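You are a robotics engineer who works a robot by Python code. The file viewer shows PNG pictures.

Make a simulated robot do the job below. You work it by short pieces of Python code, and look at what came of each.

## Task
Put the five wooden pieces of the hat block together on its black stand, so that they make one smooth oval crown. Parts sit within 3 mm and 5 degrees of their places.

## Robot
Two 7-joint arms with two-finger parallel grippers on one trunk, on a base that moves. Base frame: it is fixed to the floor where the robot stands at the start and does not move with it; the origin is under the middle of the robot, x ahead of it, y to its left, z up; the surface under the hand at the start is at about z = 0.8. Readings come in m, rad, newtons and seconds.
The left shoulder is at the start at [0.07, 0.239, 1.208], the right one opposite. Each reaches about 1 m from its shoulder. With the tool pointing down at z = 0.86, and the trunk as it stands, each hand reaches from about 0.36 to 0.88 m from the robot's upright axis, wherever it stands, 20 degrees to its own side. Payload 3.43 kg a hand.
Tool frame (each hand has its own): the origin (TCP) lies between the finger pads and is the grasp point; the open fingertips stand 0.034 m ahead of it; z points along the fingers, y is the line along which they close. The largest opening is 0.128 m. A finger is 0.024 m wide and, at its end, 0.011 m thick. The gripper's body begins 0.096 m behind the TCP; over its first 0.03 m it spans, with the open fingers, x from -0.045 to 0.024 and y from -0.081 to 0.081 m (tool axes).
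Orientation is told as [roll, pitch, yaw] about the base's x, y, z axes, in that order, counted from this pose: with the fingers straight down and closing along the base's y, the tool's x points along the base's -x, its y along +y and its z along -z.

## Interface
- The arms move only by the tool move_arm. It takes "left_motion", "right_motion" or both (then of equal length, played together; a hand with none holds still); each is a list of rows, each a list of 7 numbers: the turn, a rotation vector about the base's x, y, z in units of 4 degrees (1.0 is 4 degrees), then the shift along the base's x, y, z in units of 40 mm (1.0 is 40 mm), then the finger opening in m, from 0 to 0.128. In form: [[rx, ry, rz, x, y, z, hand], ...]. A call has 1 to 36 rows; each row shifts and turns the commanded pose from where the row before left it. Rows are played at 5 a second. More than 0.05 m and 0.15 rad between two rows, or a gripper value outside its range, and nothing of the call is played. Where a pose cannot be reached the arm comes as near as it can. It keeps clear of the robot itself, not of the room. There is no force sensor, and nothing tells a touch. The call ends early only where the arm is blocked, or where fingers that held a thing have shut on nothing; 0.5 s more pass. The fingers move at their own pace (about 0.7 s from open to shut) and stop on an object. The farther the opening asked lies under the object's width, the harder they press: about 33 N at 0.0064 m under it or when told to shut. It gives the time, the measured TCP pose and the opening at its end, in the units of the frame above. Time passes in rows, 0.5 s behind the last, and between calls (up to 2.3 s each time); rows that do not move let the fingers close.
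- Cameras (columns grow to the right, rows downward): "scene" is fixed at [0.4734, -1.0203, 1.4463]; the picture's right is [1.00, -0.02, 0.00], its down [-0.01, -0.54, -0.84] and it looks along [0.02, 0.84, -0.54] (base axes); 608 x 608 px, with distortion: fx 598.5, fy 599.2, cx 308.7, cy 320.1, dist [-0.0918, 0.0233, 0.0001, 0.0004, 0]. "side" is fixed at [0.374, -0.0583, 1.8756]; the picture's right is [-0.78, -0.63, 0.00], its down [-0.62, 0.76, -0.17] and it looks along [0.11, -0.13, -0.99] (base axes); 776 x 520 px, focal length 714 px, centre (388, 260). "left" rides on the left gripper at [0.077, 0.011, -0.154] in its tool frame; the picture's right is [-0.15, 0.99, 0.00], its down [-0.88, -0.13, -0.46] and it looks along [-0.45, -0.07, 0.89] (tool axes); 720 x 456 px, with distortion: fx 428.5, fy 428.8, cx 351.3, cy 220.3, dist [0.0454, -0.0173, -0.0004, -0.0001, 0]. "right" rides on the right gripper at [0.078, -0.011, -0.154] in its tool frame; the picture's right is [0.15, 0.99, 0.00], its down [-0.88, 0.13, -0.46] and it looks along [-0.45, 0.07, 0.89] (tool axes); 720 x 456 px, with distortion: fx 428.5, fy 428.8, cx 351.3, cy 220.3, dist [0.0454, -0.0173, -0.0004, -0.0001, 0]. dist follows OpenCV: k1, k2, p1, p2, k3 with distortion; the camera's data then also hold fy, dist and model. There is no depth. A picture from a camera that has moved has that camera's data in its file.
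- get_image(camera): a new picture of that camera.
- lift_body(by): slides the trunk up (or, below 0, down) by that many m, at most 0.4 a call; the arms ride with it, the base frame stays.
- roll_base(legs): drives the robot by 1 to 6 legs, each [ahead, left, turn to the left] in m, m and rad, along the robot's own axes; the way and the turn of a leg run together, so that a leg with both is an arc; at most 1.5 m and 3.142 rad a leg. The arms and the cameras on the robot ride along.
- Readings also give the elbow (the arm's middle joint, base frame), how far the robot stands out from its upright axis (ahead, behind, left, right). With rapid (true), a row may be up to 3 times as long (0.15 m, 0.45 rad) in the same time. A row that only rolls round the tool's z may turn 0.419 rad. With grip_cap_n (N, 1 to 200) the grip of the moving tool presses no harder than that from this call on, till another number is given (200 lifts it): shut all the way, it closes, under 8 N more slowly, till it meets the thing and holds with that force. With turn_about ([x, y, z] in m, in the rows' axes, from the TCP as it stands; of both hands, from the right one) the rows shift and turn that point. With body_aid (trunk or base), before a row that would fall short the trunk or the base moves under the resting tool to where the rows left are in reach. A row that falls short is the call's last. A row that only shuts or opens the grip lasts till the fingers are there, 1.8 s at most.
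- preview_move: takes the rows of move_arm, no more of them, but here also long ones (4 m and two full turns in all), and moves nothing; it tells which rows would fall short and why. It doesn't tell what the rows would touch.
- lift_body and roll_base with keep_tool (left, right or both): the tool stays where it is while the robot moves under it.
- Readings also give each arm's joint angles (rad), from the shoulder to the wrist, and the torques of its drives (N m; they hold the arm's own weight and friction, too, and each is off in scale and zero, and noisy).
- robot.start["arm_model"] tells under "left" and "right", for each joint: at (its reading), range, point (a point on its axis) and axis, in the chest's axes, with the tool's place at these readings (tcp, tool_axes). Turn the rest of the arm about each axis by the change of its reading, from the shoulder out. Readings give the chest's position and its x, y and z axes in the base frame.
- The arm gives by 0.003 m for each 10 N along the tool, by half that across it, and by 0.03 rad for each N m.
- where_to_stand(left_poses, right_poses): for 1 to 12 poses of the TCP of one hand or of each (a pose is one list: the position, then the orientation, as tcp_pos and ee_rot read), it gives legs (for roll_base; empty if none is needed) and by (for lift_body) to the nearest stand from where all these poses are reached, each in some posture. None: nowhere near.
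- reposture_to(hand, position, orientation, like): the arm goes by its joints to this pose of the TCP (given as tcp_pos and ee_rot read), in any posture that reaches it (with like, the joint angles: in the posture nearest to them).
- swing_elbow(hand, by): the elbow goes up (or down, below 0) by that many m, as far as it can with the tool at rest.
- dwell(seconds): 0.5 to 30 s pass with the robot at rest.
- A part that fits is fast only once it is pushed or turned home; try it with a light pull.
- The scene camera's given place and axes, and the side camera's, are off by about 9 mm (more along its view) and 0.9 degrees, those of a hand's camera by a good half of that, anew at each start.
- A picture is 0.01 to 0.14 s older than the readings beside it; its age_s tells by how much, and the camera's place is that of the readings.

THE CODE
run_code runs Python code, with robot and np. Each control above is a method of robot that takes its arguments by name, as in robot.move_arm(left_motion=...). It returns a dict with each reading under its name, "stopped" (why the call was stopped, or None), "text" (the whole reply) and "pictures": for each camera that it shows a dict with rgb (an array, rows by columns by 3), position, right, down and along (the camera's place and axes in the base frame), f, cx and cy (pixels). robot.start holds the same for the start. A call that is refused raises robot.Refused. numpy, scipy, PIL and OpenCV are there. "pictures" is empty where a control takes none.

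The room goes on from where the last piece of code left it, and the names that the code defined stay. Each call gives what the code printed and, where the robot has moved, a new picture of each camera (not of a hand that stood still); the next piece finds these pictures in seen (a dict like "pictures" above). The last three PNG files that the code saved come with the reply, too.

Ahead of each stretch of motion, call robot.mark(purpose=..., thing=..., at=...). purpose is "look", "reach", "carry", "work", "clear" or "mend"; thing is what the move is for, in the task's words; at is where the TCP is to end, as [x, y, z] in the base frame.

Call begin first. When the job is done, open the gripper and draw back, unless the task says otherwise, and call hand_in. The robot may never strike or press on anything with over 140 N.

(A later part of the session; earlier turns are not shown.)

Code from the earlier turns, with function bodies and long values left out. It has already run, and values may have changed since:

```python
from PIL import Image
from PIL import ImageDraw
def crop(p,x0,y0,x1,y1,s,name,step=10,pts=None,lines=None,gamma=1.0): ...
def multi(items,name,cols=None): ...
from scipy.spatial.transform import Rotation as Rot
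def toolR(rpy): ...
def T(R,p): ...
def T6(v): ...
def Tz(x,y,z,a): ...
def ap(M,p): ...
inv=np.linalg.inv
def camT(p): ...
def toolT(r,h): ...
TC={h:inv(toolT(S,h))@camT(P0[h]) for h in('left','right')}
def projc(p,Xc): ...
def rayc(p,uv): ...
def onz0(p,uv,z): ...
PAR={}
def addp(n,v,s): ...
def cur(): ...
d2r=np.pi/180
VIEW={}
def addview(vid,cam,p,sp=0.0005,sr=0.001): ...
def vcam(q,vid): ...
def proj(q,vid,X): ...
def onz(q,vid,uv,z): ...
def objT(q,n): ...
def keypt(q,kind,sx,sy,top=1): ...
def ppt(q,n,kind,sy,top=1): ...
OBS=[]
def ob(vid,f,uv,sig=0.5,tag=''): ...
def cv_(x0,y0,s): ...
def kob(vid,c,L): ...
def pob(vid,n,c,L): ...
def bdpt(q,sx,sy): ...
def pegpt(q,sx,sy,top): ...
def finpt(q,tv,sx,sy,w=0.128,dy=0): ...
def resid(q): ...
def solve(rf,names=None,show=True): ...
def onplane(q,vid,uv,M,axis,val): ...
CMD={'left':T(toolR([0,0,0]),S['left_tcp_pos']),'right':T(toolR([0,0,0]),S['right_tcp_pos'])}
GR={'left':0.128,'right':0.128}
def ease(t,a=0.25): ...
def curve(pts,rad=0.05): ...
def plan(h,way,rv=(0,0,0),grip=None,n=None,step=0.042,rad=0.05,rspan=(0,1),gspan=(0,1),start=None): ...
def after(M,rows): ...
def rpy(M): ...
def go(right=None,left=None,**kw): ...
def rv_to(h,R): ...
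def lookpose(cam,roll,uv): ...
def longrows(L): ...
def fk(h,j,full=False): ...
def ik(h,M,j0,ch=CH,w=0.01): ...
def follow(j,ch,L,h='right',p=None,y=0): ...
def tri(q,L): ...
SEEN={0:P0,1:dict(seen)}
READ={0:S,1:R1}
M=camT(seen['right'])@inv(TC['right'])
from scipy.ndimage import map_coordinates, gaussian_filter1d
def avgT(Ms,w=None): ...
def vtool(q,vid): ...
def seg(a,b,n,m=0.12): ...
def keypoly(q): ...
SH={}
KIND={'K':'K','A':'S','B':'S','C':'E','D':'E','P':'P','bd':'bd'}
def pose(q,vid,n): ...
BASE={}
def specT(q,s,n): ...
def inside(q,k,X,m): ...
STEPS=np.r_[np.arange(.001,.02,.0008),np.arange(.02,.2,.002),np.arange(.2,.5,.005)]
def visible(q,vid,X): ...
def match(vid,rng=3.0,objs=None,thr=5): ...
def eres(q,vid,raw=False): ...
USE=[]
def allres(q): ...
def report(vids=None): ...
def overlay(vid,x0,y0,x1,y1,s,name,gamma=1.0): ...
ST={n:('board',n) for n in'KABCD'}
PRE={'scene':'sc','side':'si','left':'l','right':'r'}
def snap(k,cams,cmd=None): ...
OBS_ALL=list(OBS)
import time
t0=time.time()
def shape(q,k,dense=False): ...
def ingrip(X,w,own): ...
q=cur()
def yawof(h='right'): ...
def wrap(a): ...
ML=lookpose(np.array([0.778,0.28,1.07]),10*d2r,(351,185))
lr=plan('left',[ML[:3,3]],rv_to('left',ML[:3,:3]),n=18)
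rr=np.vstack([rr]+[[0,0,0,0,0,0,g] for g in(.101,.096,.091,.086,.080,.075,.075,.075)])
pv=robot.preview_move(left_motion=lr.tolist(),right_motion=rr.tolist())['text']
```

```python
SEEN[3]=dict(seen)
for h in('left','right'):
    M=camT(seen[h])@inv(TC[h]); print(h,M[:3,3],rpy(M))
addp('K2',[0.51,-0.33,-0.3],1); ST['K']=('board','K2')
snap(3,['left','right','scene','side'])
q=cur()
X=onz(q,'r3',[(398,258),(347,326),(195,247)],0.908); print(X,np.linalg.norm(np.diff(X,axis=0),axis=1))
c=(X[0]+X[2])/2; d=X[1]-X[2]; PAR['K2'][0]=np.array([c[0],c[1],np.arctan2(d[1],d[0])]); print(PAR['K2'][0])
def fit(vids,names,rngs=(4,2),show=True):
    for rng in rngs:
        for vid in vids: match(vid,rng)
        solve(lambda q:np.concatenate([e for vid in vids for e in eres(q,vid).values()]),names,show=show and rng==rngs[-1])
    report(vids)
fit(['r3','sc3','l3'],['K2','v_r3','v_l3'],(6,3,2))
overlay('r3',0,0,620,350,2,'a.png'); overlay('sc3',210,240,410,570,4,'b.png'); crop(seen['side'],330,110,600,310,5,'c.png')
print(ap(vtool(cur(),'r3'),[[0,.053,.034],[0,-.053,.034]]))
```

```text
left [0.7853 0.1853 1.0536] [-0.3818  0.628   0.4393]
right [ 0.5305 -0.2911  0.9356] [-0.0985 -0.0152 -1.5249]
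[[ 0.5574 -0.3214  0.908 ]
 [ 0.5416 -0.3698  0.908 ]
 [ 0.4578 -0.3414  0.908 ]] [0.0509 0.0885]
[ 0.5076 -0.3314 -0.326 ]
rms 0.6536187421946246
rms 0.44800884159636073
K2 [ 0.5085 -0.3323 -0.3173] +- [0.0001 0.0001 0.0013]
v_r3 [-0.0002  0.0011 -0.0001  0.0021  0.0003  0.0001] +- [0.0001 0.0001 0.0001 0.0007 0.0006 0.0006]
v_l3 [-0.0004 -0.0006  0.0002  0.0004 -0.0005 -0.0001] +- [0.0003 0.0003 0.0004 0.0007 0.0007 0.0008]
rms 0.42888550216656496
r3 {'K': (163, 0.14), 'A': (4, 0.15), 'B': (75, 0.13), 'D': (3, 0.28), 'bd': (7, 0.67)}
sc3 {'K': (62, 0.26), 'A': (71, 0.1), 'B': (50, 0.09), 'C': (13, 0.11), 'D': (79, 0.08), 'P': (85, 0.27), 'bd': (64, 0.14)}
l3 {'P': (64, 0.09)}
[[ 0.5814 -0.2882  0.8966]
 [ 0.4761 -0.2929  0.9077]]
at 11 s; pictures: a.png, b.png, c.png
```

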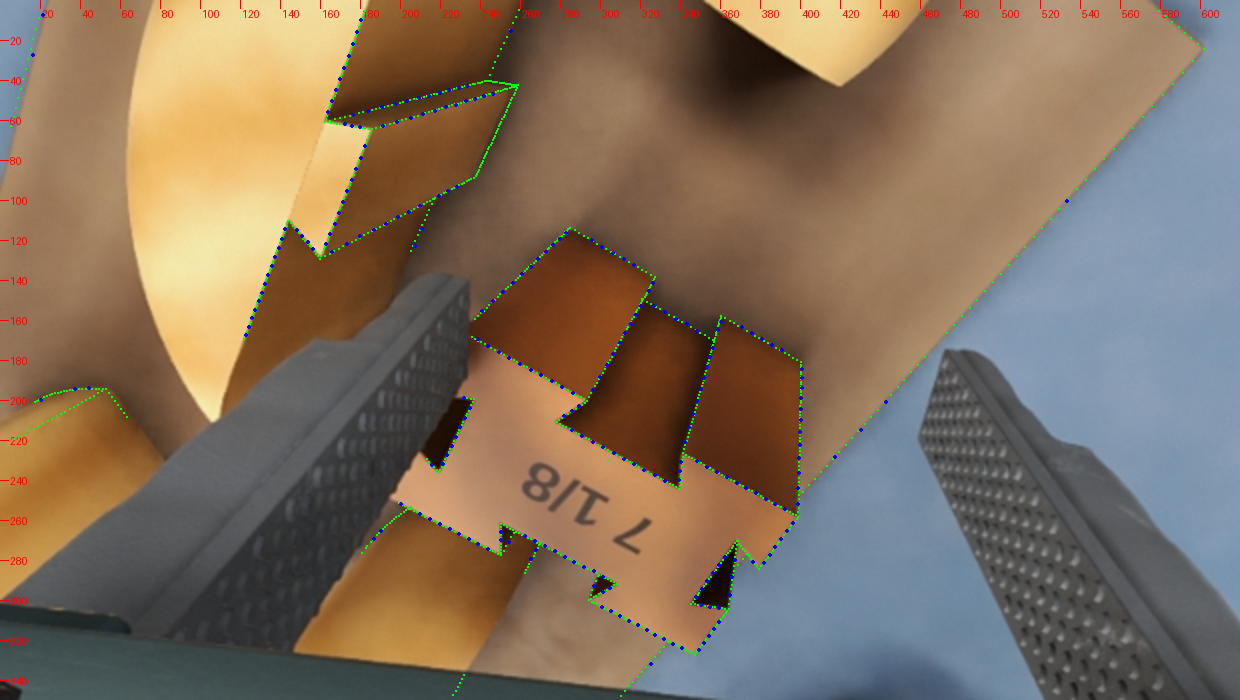

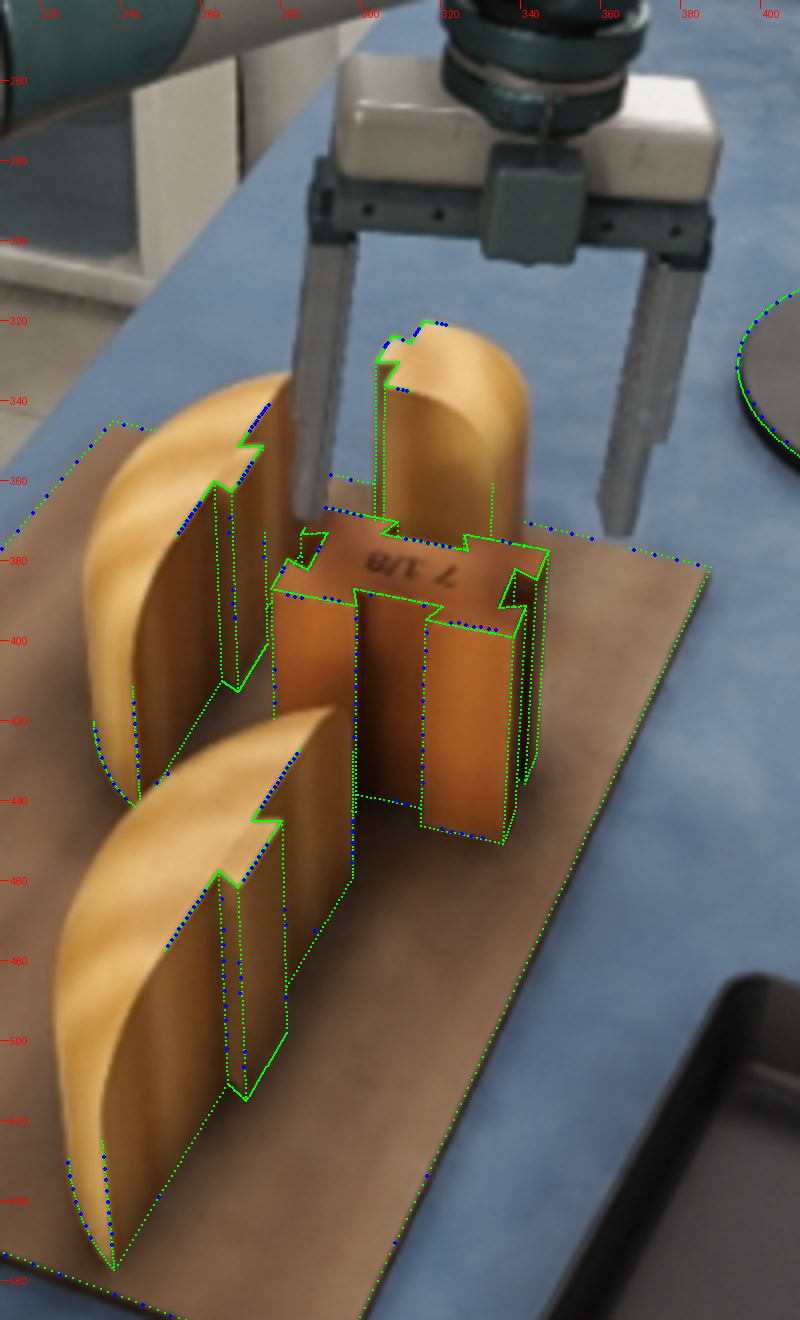

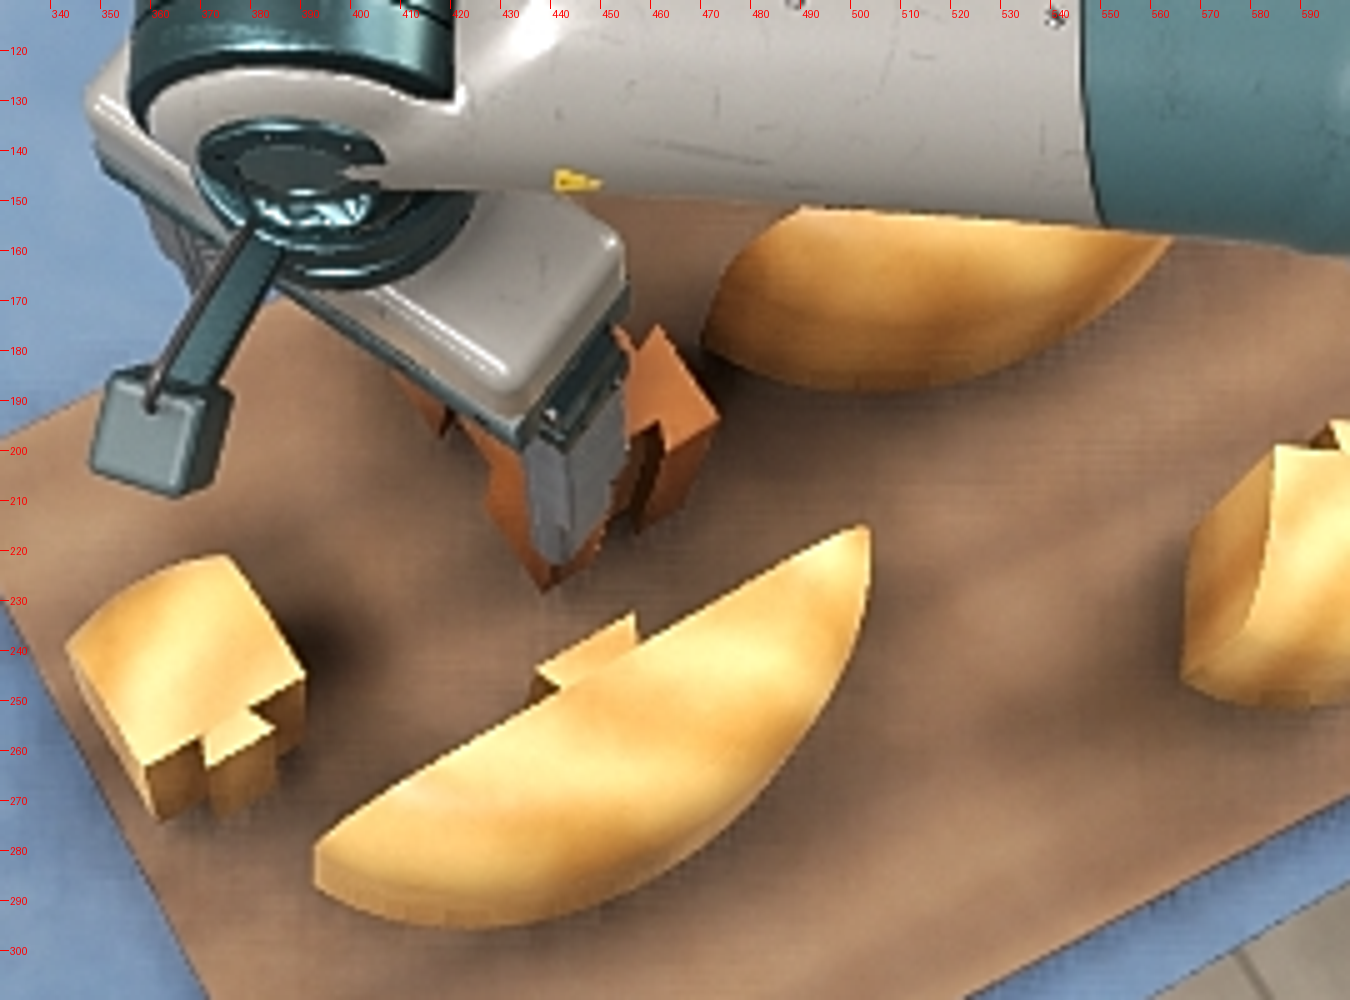

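```python
q=cur()
CMD['right']=vtool(q,'r3'); CMD['left']=vtool(q,'l3'); GR['right']=0.106
lr=plan('left',[ML[:3,3]],rv_to('left',ML[:3,:3]),n=13)
p0=CMD['right'][:3,3]; k=q['K2']
rr=plan('right',[p0+[0,0,.035],[k[0],k[1],0.958]],rv_to('right',toolR([0,0,k[2]-np.pi/2])),grip=0.112,n=13,rad=.02,rspan=(.2,1),gspan=(.3,.6))
print(np.linalg.norm(lr[:,:3],axis=1).max()*4*d2r)
robot.mark(purpose='mend',thing='centre piece of the hat block',at=[k[0],k[1],0.958])
READ[4]=go(right=rr,left=lr)
```

```text
0.1138547155640325
right cmd [ 0.5085 -0.3323  0.958 ] [ 0.      0.     -1.8881] read [0.509, -0.3315, 0.9578] [0.021, 0.007, -1.885] w 0.1121
   q [1.138, 1.559, -1.173, 2.063, -1.609, 1.52, -0.752] tau [10.64, 9.97, 7.94, -1.75, 0.01, 0.05, -0.02]
left cmd [0.782 0.131 0.983] [-0.1604  1.5033  1.3572] read [0.7821, 0.1341, 0.9855] [-0.125, 1.505, 1.4] w 0.1282
   q [1.147, 0.389, -1.346, 1.171, -0.382, 0.859, -1.658] tau [25.67, -0.62, 6.54, 5.09, 0.66, 0.08, -0.3]
stopped None clock 15.0 []
at 15 s; pictures: scene, right, left, side
```

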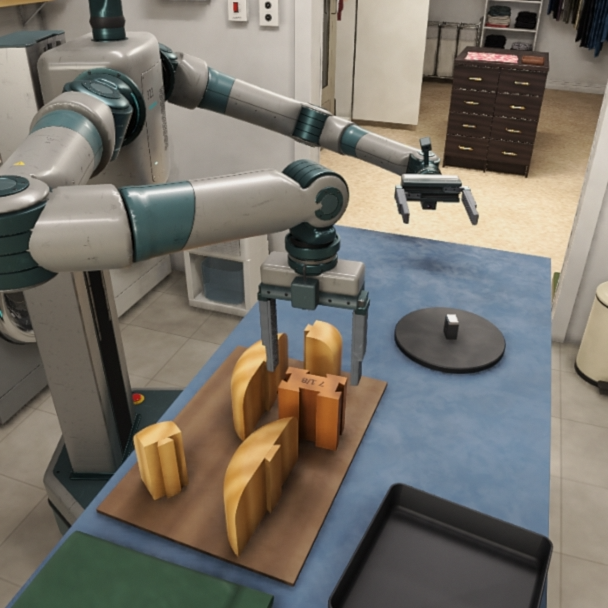

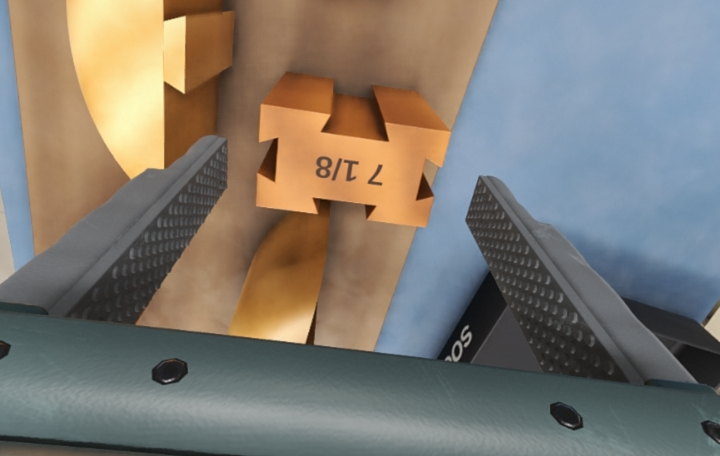

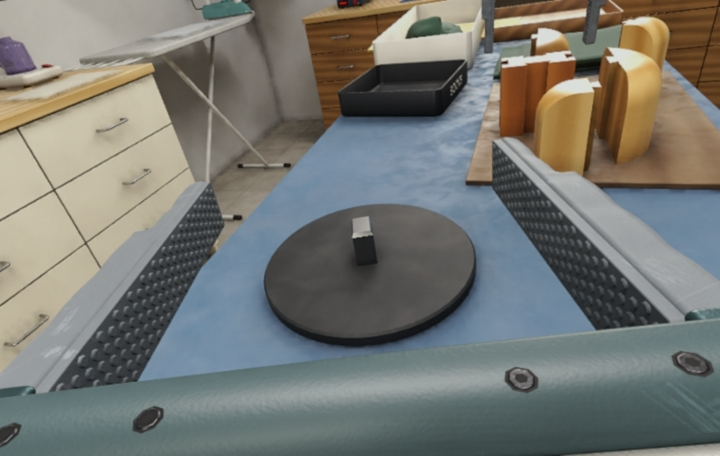

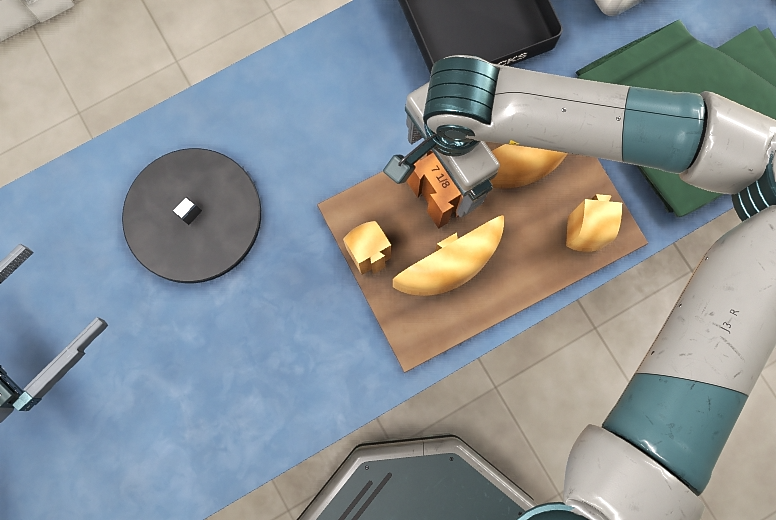

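```python
SEEN[4]=dict(seen)
addp('K3',PAR['K2'][0],1); ST['K']=('board','K3')
snap(4,['left','right','scene','side'])
fit(['r4','sc4','l4','si4'],['K3','v_r4','v_l4'],(5,3,2))
USE+=['r4','l4','l3','sc4']
for vid in USE: match(vid,2)
solve(allres,show=['K3','P','peg','zb','cam_right','cam_left','v_r4','v_l4'])
q=cur(); M=vtool(q,'r4'); print(M[:3,3],rpy(M))
overlay('l4',250,0,720,360,3,'a.png')
```

```text
rms 0.5660066456045564
rms 0.4123370913428294
K3 [ 0.5087 -0.3324 -0.3138] +- [0.     0.0001 0.001 ]
v_r4 [-0.0005 -0.0003 -0.0001 -0.0006 -0.0003 -0.0005] +- [0.0001 0.0001 0.0001 0.0005 0.0006 0.0005]
v_l4 [-0.0009  0.0007  0.0003 -0.0024 -0.0022  0.0004] +- [0.0002 0.0002 0.0002 0.0004 0.0005 0.0005]
rms 0.40019319840817474
r4 {'K': (163, 0.07), 'A': (27, 0.16), 'B': (50, 0.11), 'bd': (17, 0.24)}
sc4 {'K': (73, 0.15), 'A': (77, 0.1), 'B': (41, 0.09), 'C': (13, 0.11), 'D': (78, 0.07), 'P': (80, 0.28), 'bd': (64, 0.12)}
l4 {'K': (50, 0.13), 'A': (17, 0.34), 'B': (56, 0.14), 'C': (27, 0.17), 'D': (8, 0.43), 'P': (72, 0.18), 'bd': (51, 0.37)}
si4 {'K': (41, 0.06), 'A': (17, 0.08), 'B': (58, 0.05), 'C': (36, 0.05), 'D': (49, 0.15), 'P': (70, 0.14), 'bd': (76, 0.11)}
cam_left [ 0.0008 -0.0015  0.0012 -0.012  -0.0033  0.003 ] +- [0.0003 0.0003 0.0006 0.0008 0.0009 0.0008]
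cam_right [-0.0005  0.0022  0.005  -0.0016 -0.0002 -0.0043] +- [0.0002 0.0003 0.0005 0.0006 0.0007 0.0008]
zb [0.8081] +- [0.0005]
P [ 0.7818 -0.0709  1.5461] +- [0.0003 0.0003 0.0066]
peg [0.013  0.0081 0.8529 0.0149 0.0101 0.8144] +- [0.0001 0.0001 0.0004 0.0001 0.0001 0.0005]
K3 [ 0.509  -0.3324 -0.3125] +- [0.0003 0.0003 0.0013]
v_l4 [-0.0004  0.0003  0.     -0.0007 -0.0006 -0.0002] +- [0.0004 0.0004 0.0004 0.0007 0.0007 0.0007]
v_r4 [-0.0003 -0.0001 -0.0001 -0.0004 -0.0002 -0.0005] +- [0.0003 0.0003 0.0003 0.0006 0.0006 0.0006]
rms 0.34586725843762345
[ 0.5088 -0.332   0.9572] [ 0.0238  0.0056 -1.8846]
at 15 s; pictures: a.png
```

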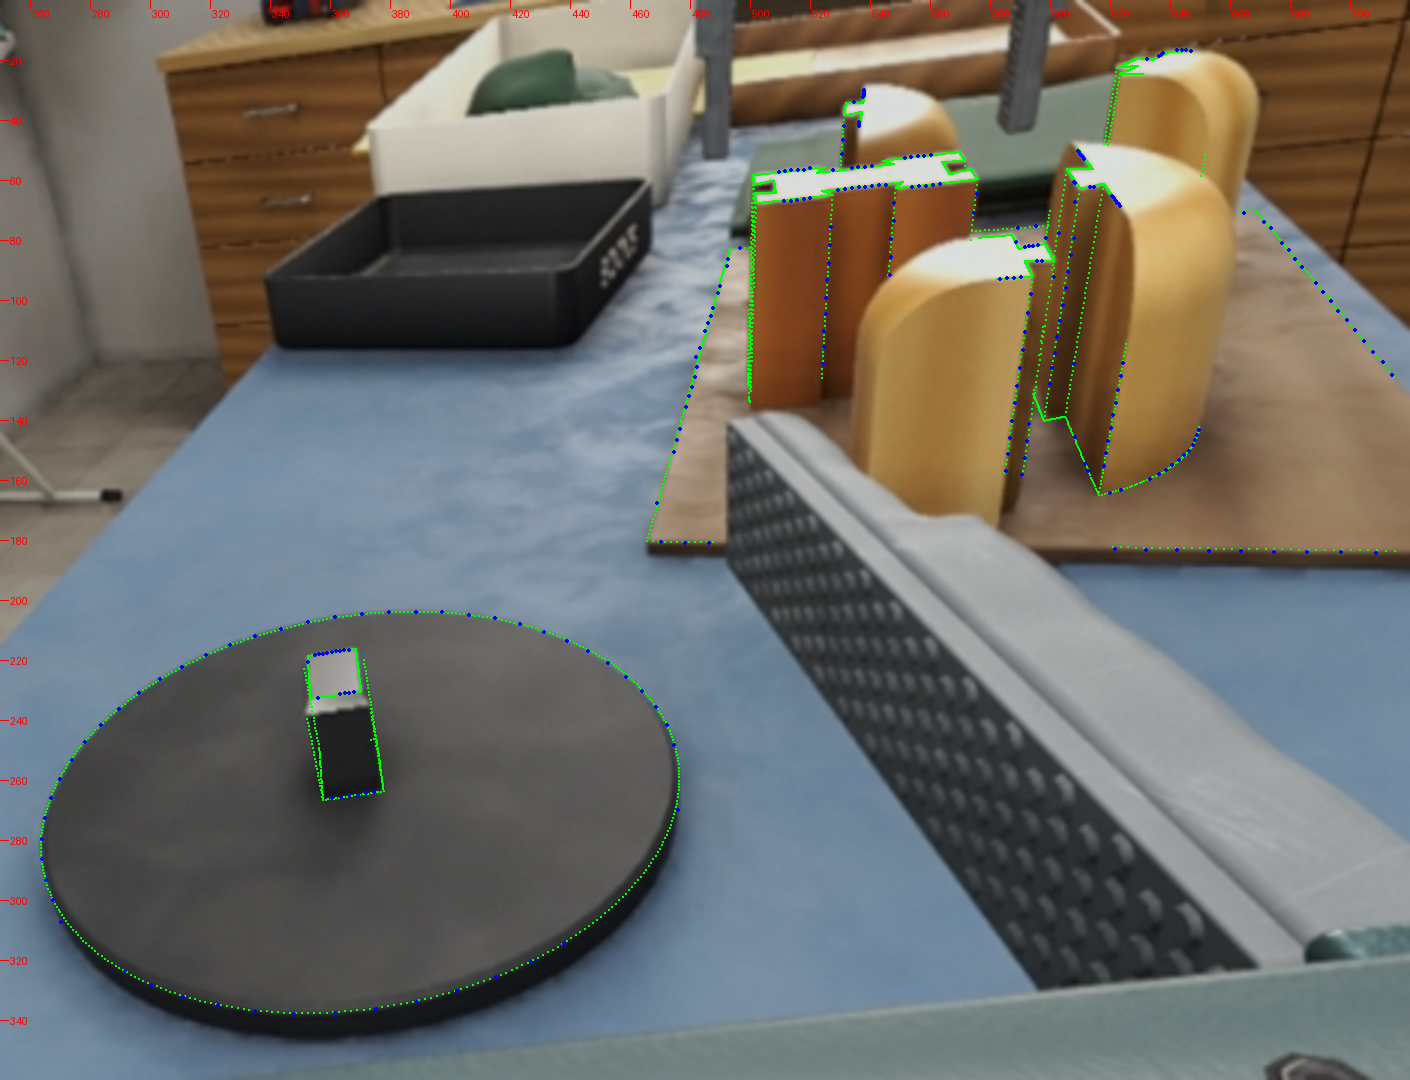

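```python
CMD['right']=avgT([vtool(q,'r4'),toolT(READ[4],'right')]); k=q['K3']
rr=plan('right',[[k[0],k[1],0.902]],rv_to('right',toolR([0,0,k[2]-np.pi/2])),grip=0.104,n=6,rspan=(0,.6),gspan=(.5,1))
rr=np.vstack([rr,[0,0,0,0,0,0,.098],[0,0,0,0,0,0,.075]])
robot.mark(purpose='reach',thing='centre piece of the hat block',at=[k[0],k[1],0.902])
READ[5]=go(right=rr)
```

```text
right cmd [ 0.509  -0.3324  0.902 ] [ 0.      0.     -1.8833] read [0.5083, -0.3315, 0.9013] [-0.004, -0.004, -1.885] w 0.09
   q [1.049, 1.529, -1.23, 2.032, -1.674, 1.421, -0.749] tau [11.71, 12.66, 8.46, -1.26, 0.02, 0.02, 0.02]
stopped None clock 17.5 []
at 18 s; pictures: scene, right, side
```

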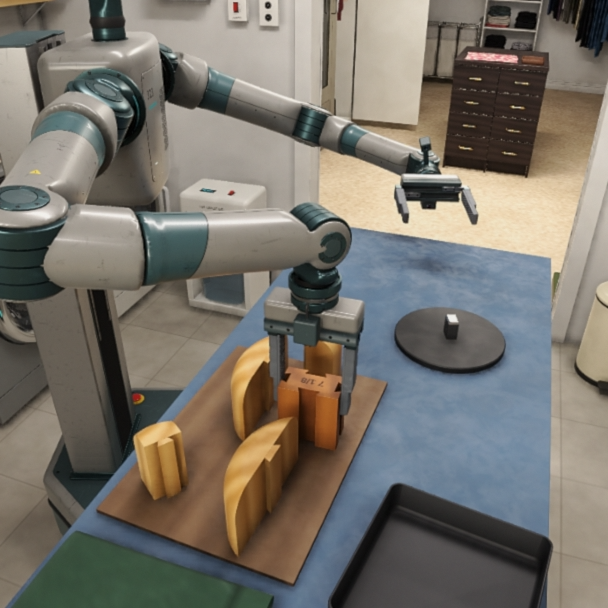

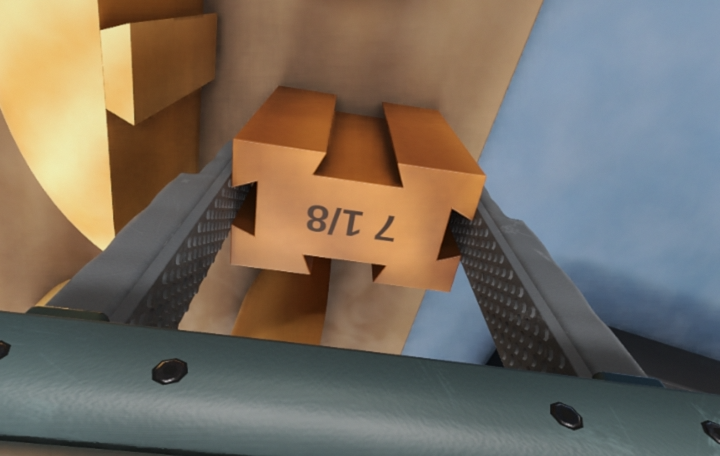

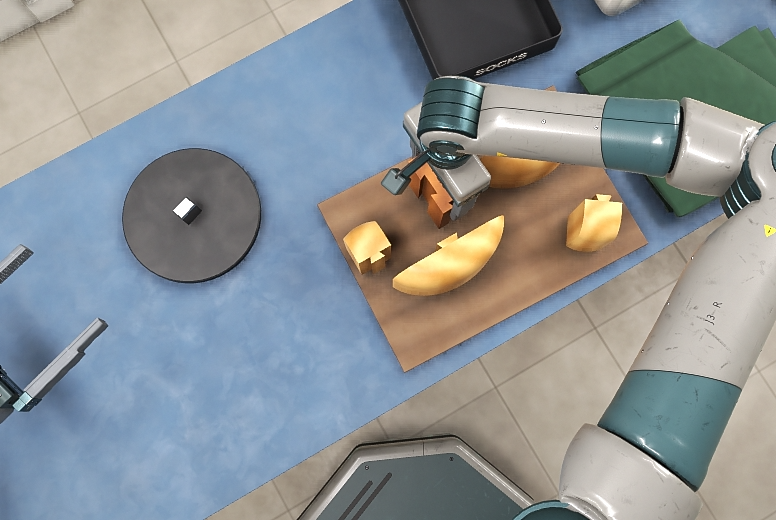

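```python
SEEN[5]=dict(seen)
def held(n,name,k,Mobj):
    BASE[name]=inv(CMD['right'])@Mobj; addp(name,np.zeros(6),[.005]*3+[.05]*3); ST[n]=('hand',name)
held('K','Kh',5,objT(q,'K3')); snap(5,['right','scene'])
fit(['r5','sc5'],['Kh','v_r5'],(5,3,2))
q=cur(); G=BASE['Kh']@T6(q['Kh']); print(G)
Mt=Tz(q['P'][0],q['P'][1],0.863,q['P'][2])@inv(G); print(Mt[:3,3],rpy(Mt))
p0=CMD['right'][:3,3]; pt=Mt[:3,3]
rr=plan('right',[[p0[0],p0[1],.99],[.66,-.275,.995],[pt[0],pt[1],.99],pt],(0,0,wrap(rpy(Mt)[2]-yawof())),rad=[.05,.1,.03],rspan=(.25,.9),step=.036)
print(len(rr))
robot.mark(purpose='carry',thing='centre piece of the hat block',at=pt.tolist())
READ[6]=go(right=rr)
def leftpic():
    r=robot.get_image(camera='left'); return r['pictures']['left']
LP=leftpic(); Image.fromarray(LP['rgb']).save('a.png')
```

```text
rms 0.5215607112493152
rms 0.36790643631506514
Kh [ 0.0004 -0.0001  0.0004  0.0034 -0.0031  0.0025] +- [0.0001 0.0001 0.0001 0.0007 0.0011 0.0009]
v_r5 [ 0.0001  0.0001 -0.0003 -0.0001  0.0004 -0.0006] +- [0.0001 0.0001 0.0001 0.0007 0.0007 0.0007]
rms 0.3662291719181215
r5 {'K': (163, 0.09), 'A': (7, 0.14), 'B': (59, 0.16), 'bd': (3, 0.05)}
sc5 {'K': (79, 0.2), 'A': (77, 0.1), 'B': (34, 0.08), 'C': (3, 0.15), 'D': (77, 0.07), 'P': (81, 0.22), 'bd': (62, 0.08)}
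[[ 0.0025  1.     -0.0034 -0.0001]
 [ 1.     -0.0025 -0.003   0.0004]
 [-0.0031 -0.0034 -1.      0.0935]
 [ 0.      0.      0.      1.    ]]
[ 0.7814 -0.0709  0.9565] [-0.003  -0.0034 -0.0272]
18
Traceback (most recent call last):
  File "code23", line 13, in <module>
    READ[6]=go(right=rr)
            ~~^^^^^^^^^^
  File "code10", line 36, in go
    r=robot.move_arm(**a,**kw)
Refused: row 8 steps farther than a row can; nothing moved
at 18 s; pictures: scene, side
```

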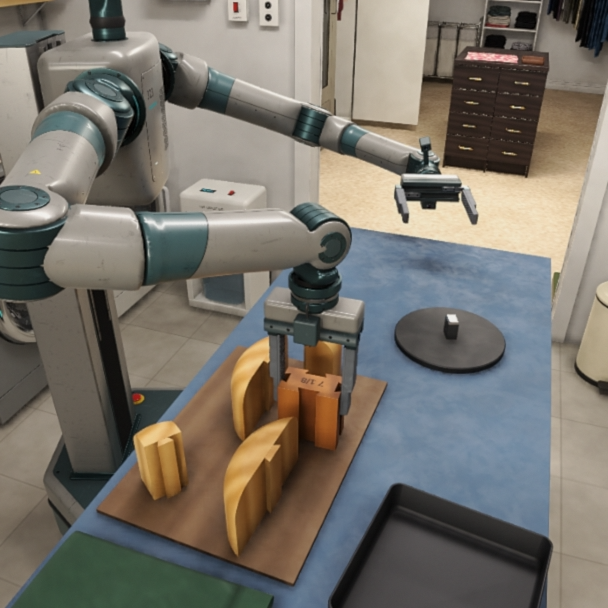

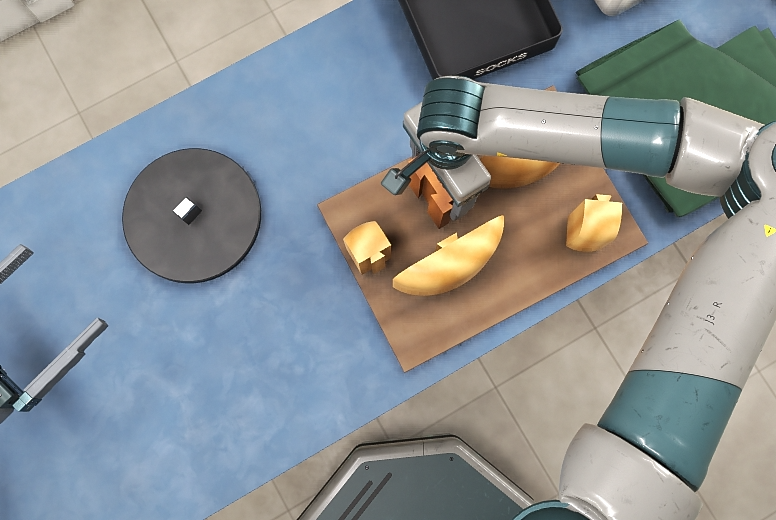

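```python
def plan(h,way,rv=(0,0,0),grip=None,n=None,step=0.042,rad=0.05,rspan=(0,1),gspan=(0,1),start=None,ea=.2):
    M=CMD[h] if start is None else start
    C,s=curve([M[:3,3]]+list(way),rad); rv=np.array(rv,float)
    if n is None: n=int(np.ceil(max(s[-1]/step/(1-ea),np.linalg.norm(rv)/0.147/0.9/(rspan[1]-rspan[0]),2)))
    t=np.arange(n+1)/n; u=ease(t,ea)*s[-1]
    X=np.stack([np.interp(u,s,C[:,k]) for k in range(3)],1)
    f=ease((t-rspan[0])/(rspan[1]-rspan[0]),.1)
    g1=GR[h] if grip is None else grip
    g=GR[h]+(g1-GR[h])*np.clip((t-gspan[0])/(gspan[1]-gspan[0]),0,1)
    return np.c_[np.diff(f)[:,None]*rv/(4*d2r),np.diff(X,axis=0)/0.04,g[1:]]
rr=plan('right',[[p0[0],p0[1],.99],[.66,-.275,.995],[pt[0],pt[1],.99],pt],(0,0,wrap(rpy(Mt)[2]-yawof())),rad=[.05,.1,.03],rspan=(.22,.95),step=.036)
print(len(rr))
robot.mark(purpose='carry',thing='centre piece of the hat block',at=pt.tolist())
READ[6]=go(right=rr)
def leftpic():
    r=robot.get_image(camera='left'); return r['pictures']['left']
LP=leftpic(); Image.fromarray(LP['rgb']).save('a.png')
```

```text
20
right cmd [ 0.7814 -0.0709  0.9565] [ 0.      0.     -0.0272] read [0.7813, -0.0704, 0.9574] [0.001, -0.004, -0.029] w 0.0899
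   q [1.377, 0.649, -1.262, 1.424, -1.759, 1.728, -2.377] tau [30.24, 2.88, 8.55, -0.39, 0.09, 0.03, -0.06]
stopped None clock 21.9 []
at 22 s; pictures: scene, right, side, a.png
```

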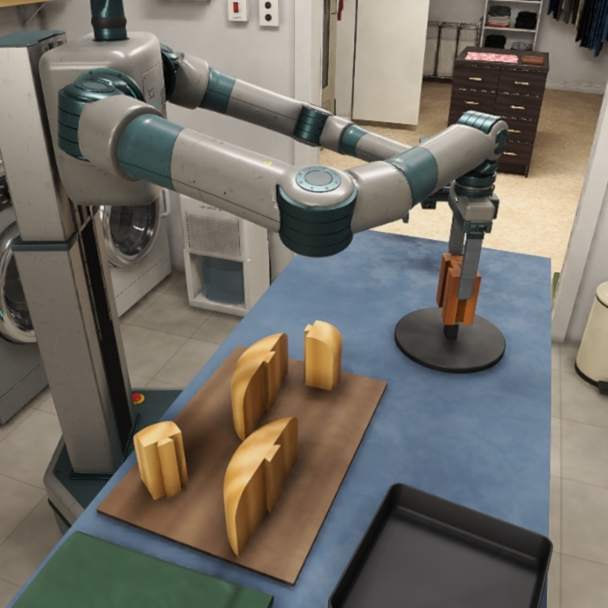

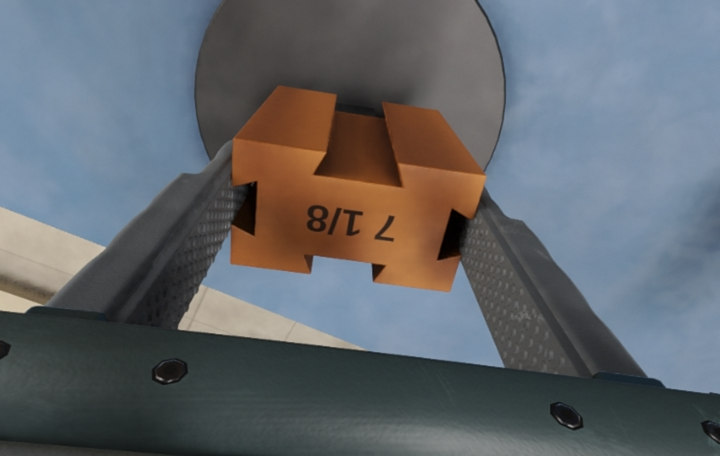

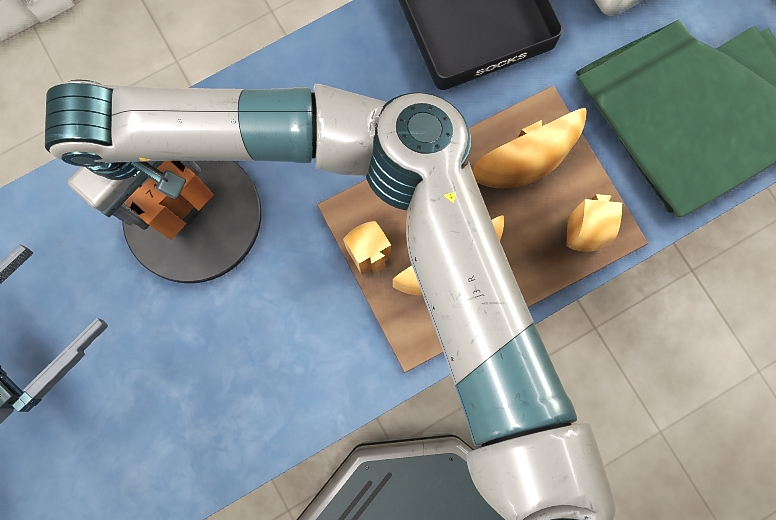

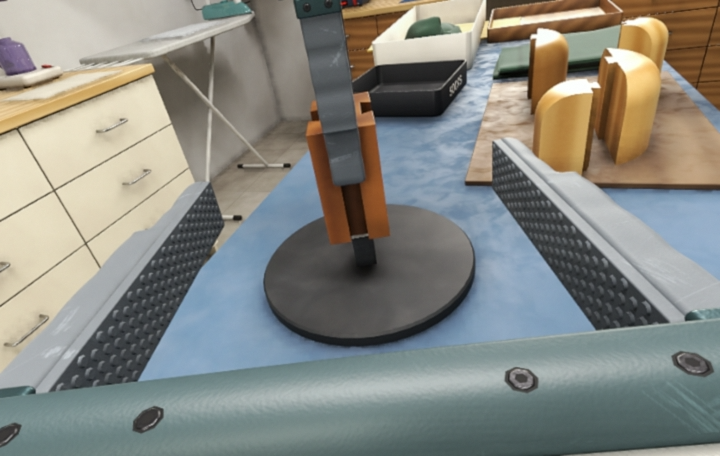

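```python
SEEN[6]=dict(seen); SEEN[6]['left']=LP
held('K','Kh6',6,CMD['right']@G); snap(6,['right','scene','left'])
fit(['r6','sc6','l6'],['Kh6','v_r6','v_l6'],(4,2))
USE+=['r5','r6','l6','sc6']
solve(allres,show=['P','peg','key','H','cam_right'])
q=cur()
def desc(M): return '%s mm  rpy %s deg'%(np.round(M[:3,3]*1000,2),np.round(Rot.from_matrix(M[:3,:3]).as_euler('xyz')/d2r,2))
def MP(q): return Tz(q['P'][0],q['P'][1],q['peg'][5],q['P'][2])
print('key on peg',desc(inv(MP(q))@pose(q,'r6','K')))
M=vtool(q,'r6'); print(M[:3,3],rpy(M))
overlay('l6',280,80,440,290,6,'a.png'); overlay('r6',180,0,520,300,4,'b.png')
```

```text
rms 0.4878553513279698
Kh6 [-0.0002  0.0001  0.0001 -0.0005  0.0018 -0.0032] +- [0.0001 0.0001 0.0001 0.0007 0.0011 0.0008]
v_r6 [-0.0001  0.0003 -0.0006 -0.0001 -0.0007  0.0004] +- [0.0001 0.0002 0.0002 0.0007 0.0007 0.0008]
v_l6 [ 0.0011 -0.0008  0.0001 -0.0002  0.0002  0.0005] +- [0.0002 0.0002 0.0002 0.0003 0.0005 0.0005]
rms 0.385766270875917
r6 {'K': (162, 0.13), 'P': (15, 0.16)}
sc6 {'K': (56, 0.12), 'A': (74, 0.1), 'B': (75, 0.1), 'C': (29, 0.14), 'D': (81, 0.06), 'P': (59, 0.3), 'bd': (71, 0.08)}
l6 {'K': (79, 0.13), 'A': (33, 0.11), 'B': (55, 0.12), 'C': (27, 0.17), 'D': (8, 0.3), 'P': (46, 0.19), 'bd': (50, 0.4)}
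cam_right [-0.0005  0.0021  0.0052 -0.0017 -0.0002 -0.0044] +- [0.0002 0.0002 0.0004 0.0005 0.0006 0.0007]
H [0.1001] +- [0.0001]
key [0.0448 0.0259 0.0128 0.0167 0.009  0.0077 0.0117 0.009 ] +- [0.     0.     0.     0.0001 0.     0.0001 0.0001 0.    ]
P [ 0.7817 -0.071   1.5477] +- [0.0002 0.0002 0.0063]
peg [0.013  0.008  0.8525 0.0149 0.0101 0.814 ] +- [0.0001 0.0001 0.0004 0.0001 0.0001 0.0004]
rms 0.3512692824384297
key on peg [ 1.25 -0.36 50.97] mm  rpy [-0.02 -0.16 -0.37] deg
[ 0.7817 -0.0701  0.9585] [ 0.0015 -0.0032 -0.0291]
at 22 s; pictures: a.png, b.png
```

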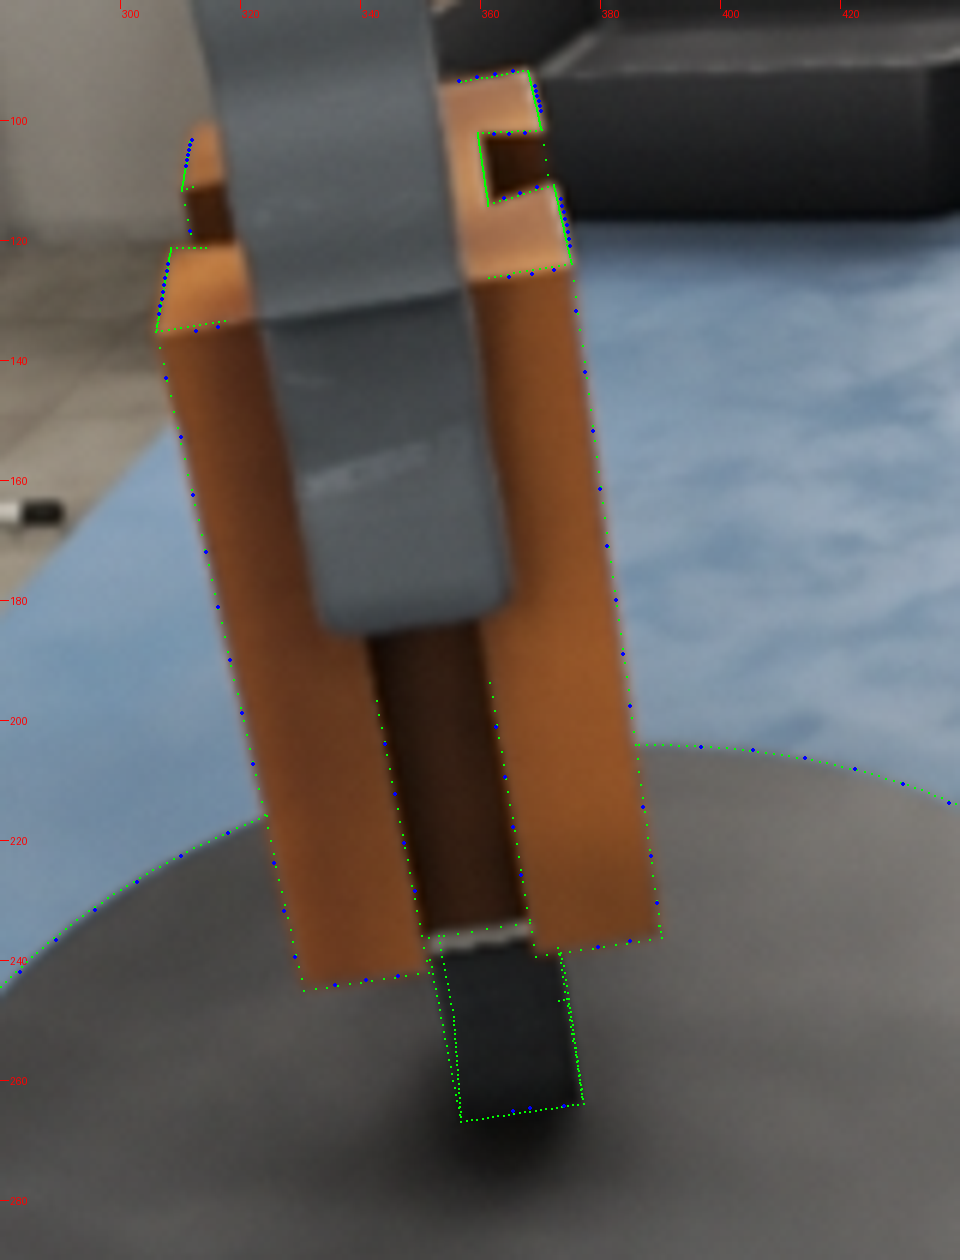

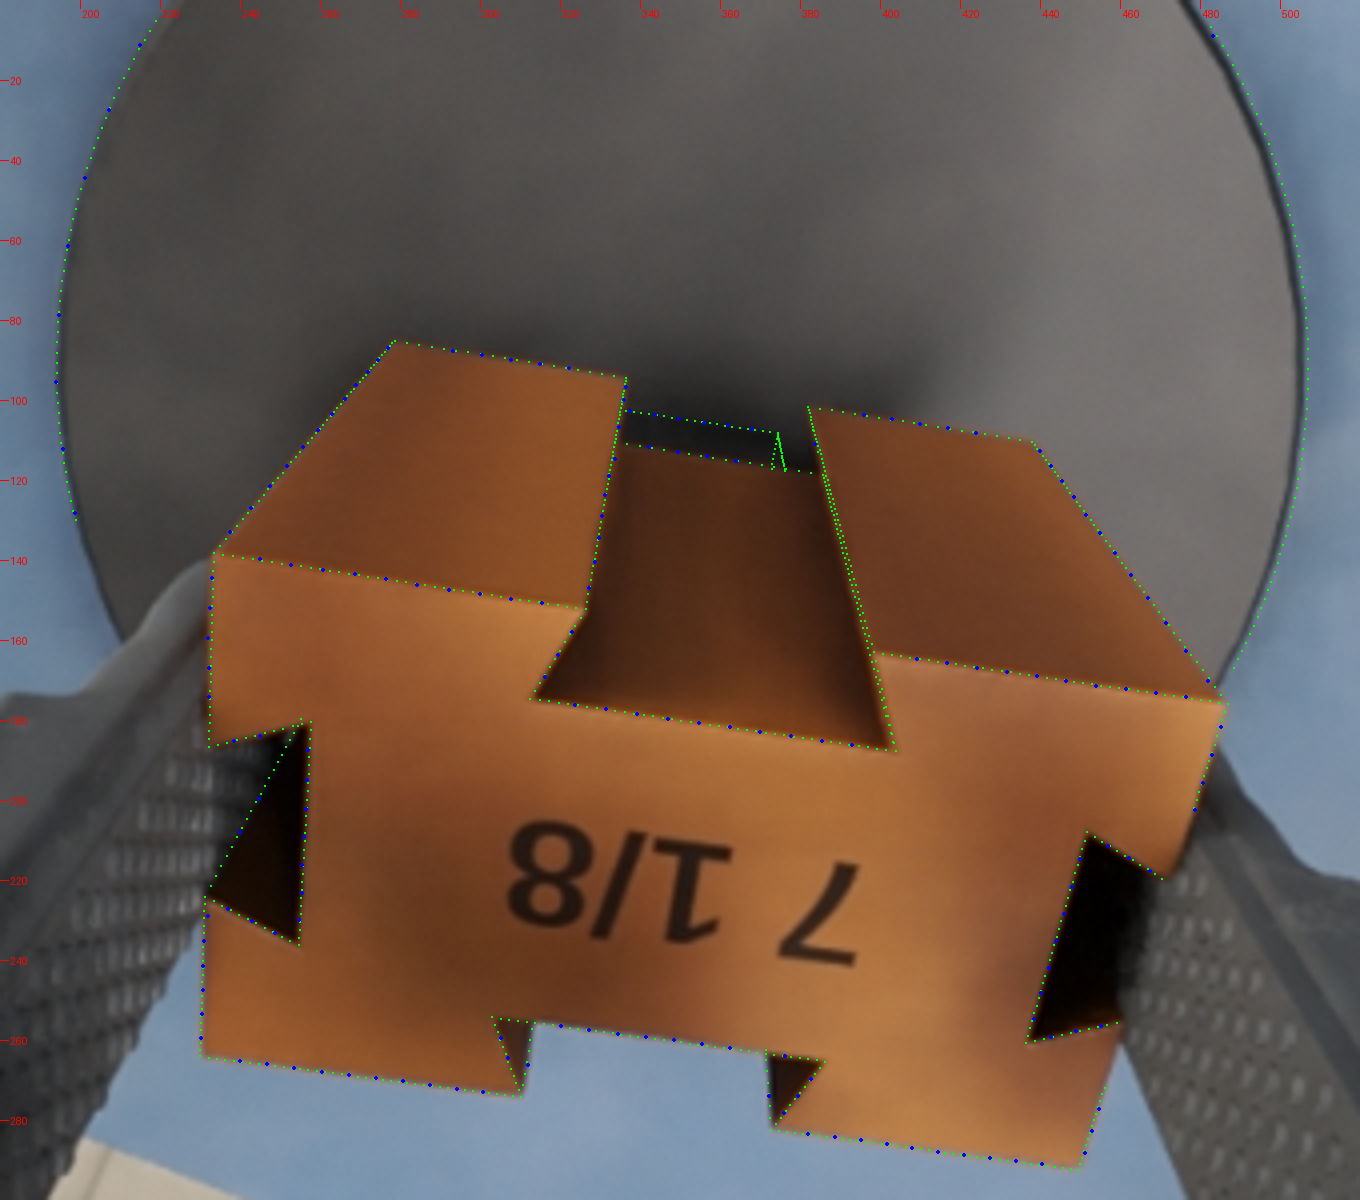

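```python
def correct(Mobj,Mgoal):
    # new commanded tool pose that takes the held thing from Mobj to Mgoal
    return Mgoal@inv(Mobj)@CMD['right']
Mo=pose(q,'r6','K')
M1=correct(Mo,MP(q)@Tz(0,0,.044,-.002)); M2=correct(Mo,MP(q)@Tz(0,0,.029,-.002))
rr=plan('right',[M1[:3,3],M2[:3,3]],rv_to('right',M1[:3,:3]),n=6,rad=.002,rspan=(0,.4))
robot.mark(purpose='carry',thing='centre piece of the hat block',at=(M2[:3,3]-[0,0,.029]).tolist())
READ[7]=go(right=rr); LP=leftpic(); crop(LP,240,80,500,350,4,'a.png')
```

```text
right cmd [ 0.7811 -0.0719  0.9345] [-0.0028  0.0004 -0.0227] read [0.7802, -0.0711, 0.9354] [-0.002, -0.001, -0.027] w 0.0899
   q [1.347, 0.649, -1.276, 1.419, -1.778, 1.695, -2.382] tau [29.85, 1.98, 8.86, -0.15, 0.11, -0.11, -0.05]
stopped None clock 23.4 []
at 23 s; pictures: scene, right, side, a.png
```

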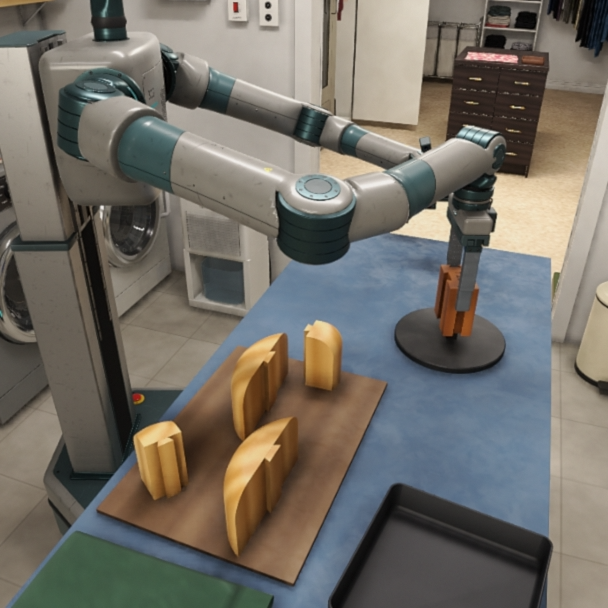

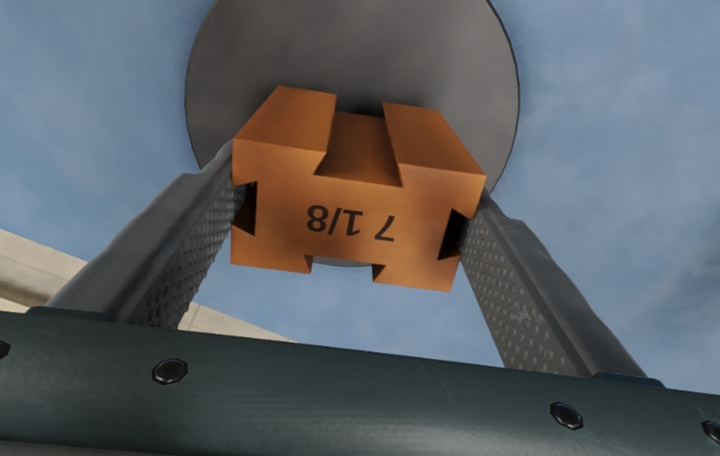

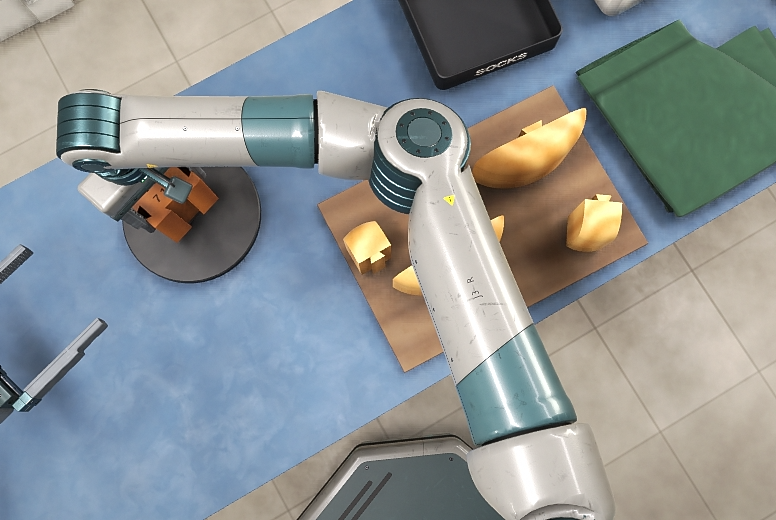

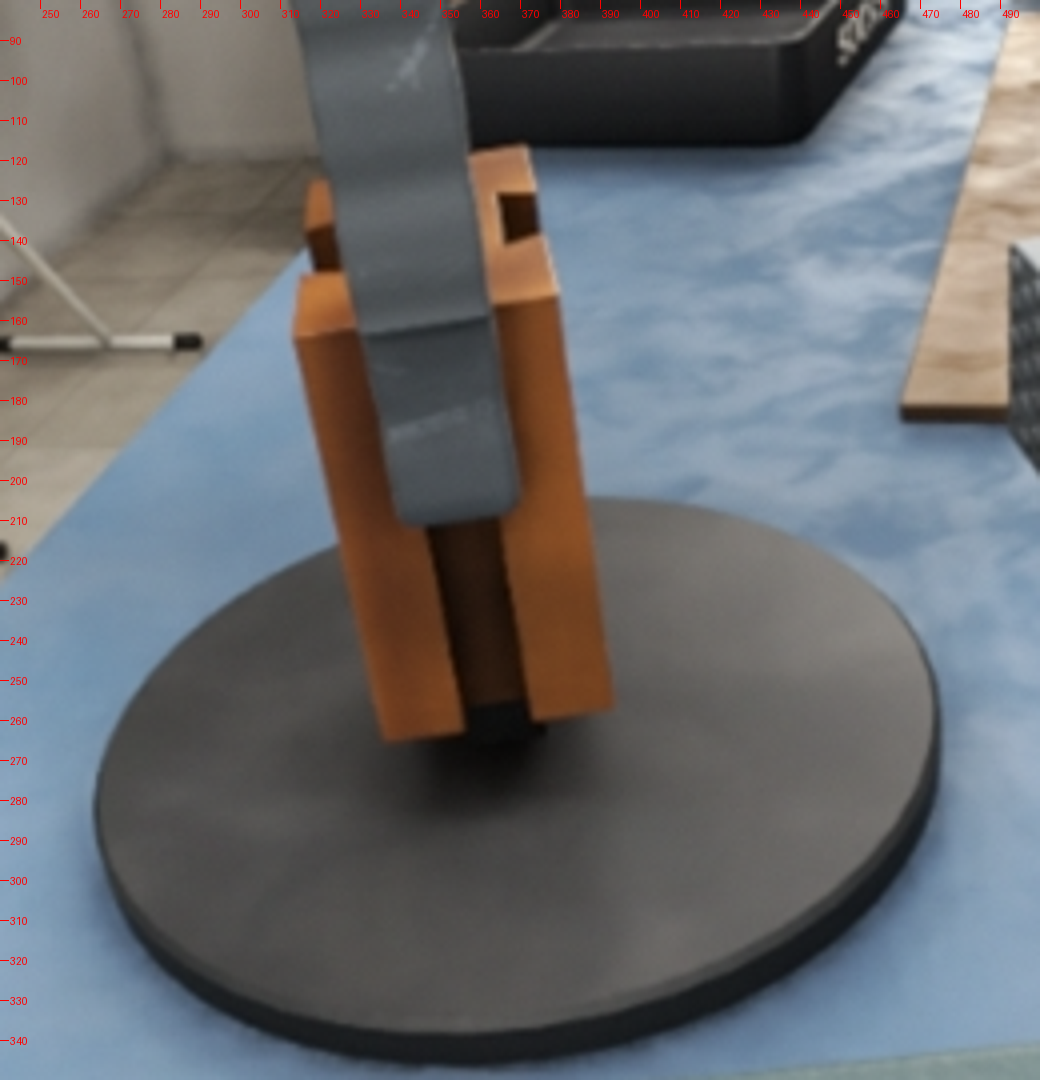

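```python
p=CMD['right'][:3,3]-[0,0,.0315]
READ[8]=go(right=plan('right',[p],n=6)); LP=leftpic(); crop(LP,240,80,500,350,4,'a.png')
```

```text
right cmd [ 0.7811 -0.0719  0.903 ] [-0.0028  0.0004 -0.0227] read [0.7816, -0.0704, 0.9072] [-0.002, -0.003, -0.027] w 0.0899
   q [1.311, 0.644, -1.288, 1.403, -1.803, 1.651, -2.395] tau [24.75, 1.27, 6.1, -0.24, 0.3, -0.64, -0.06]
stopped None clock 24.8 []
at 25 s; pictures: scene, right, side, a.png
```

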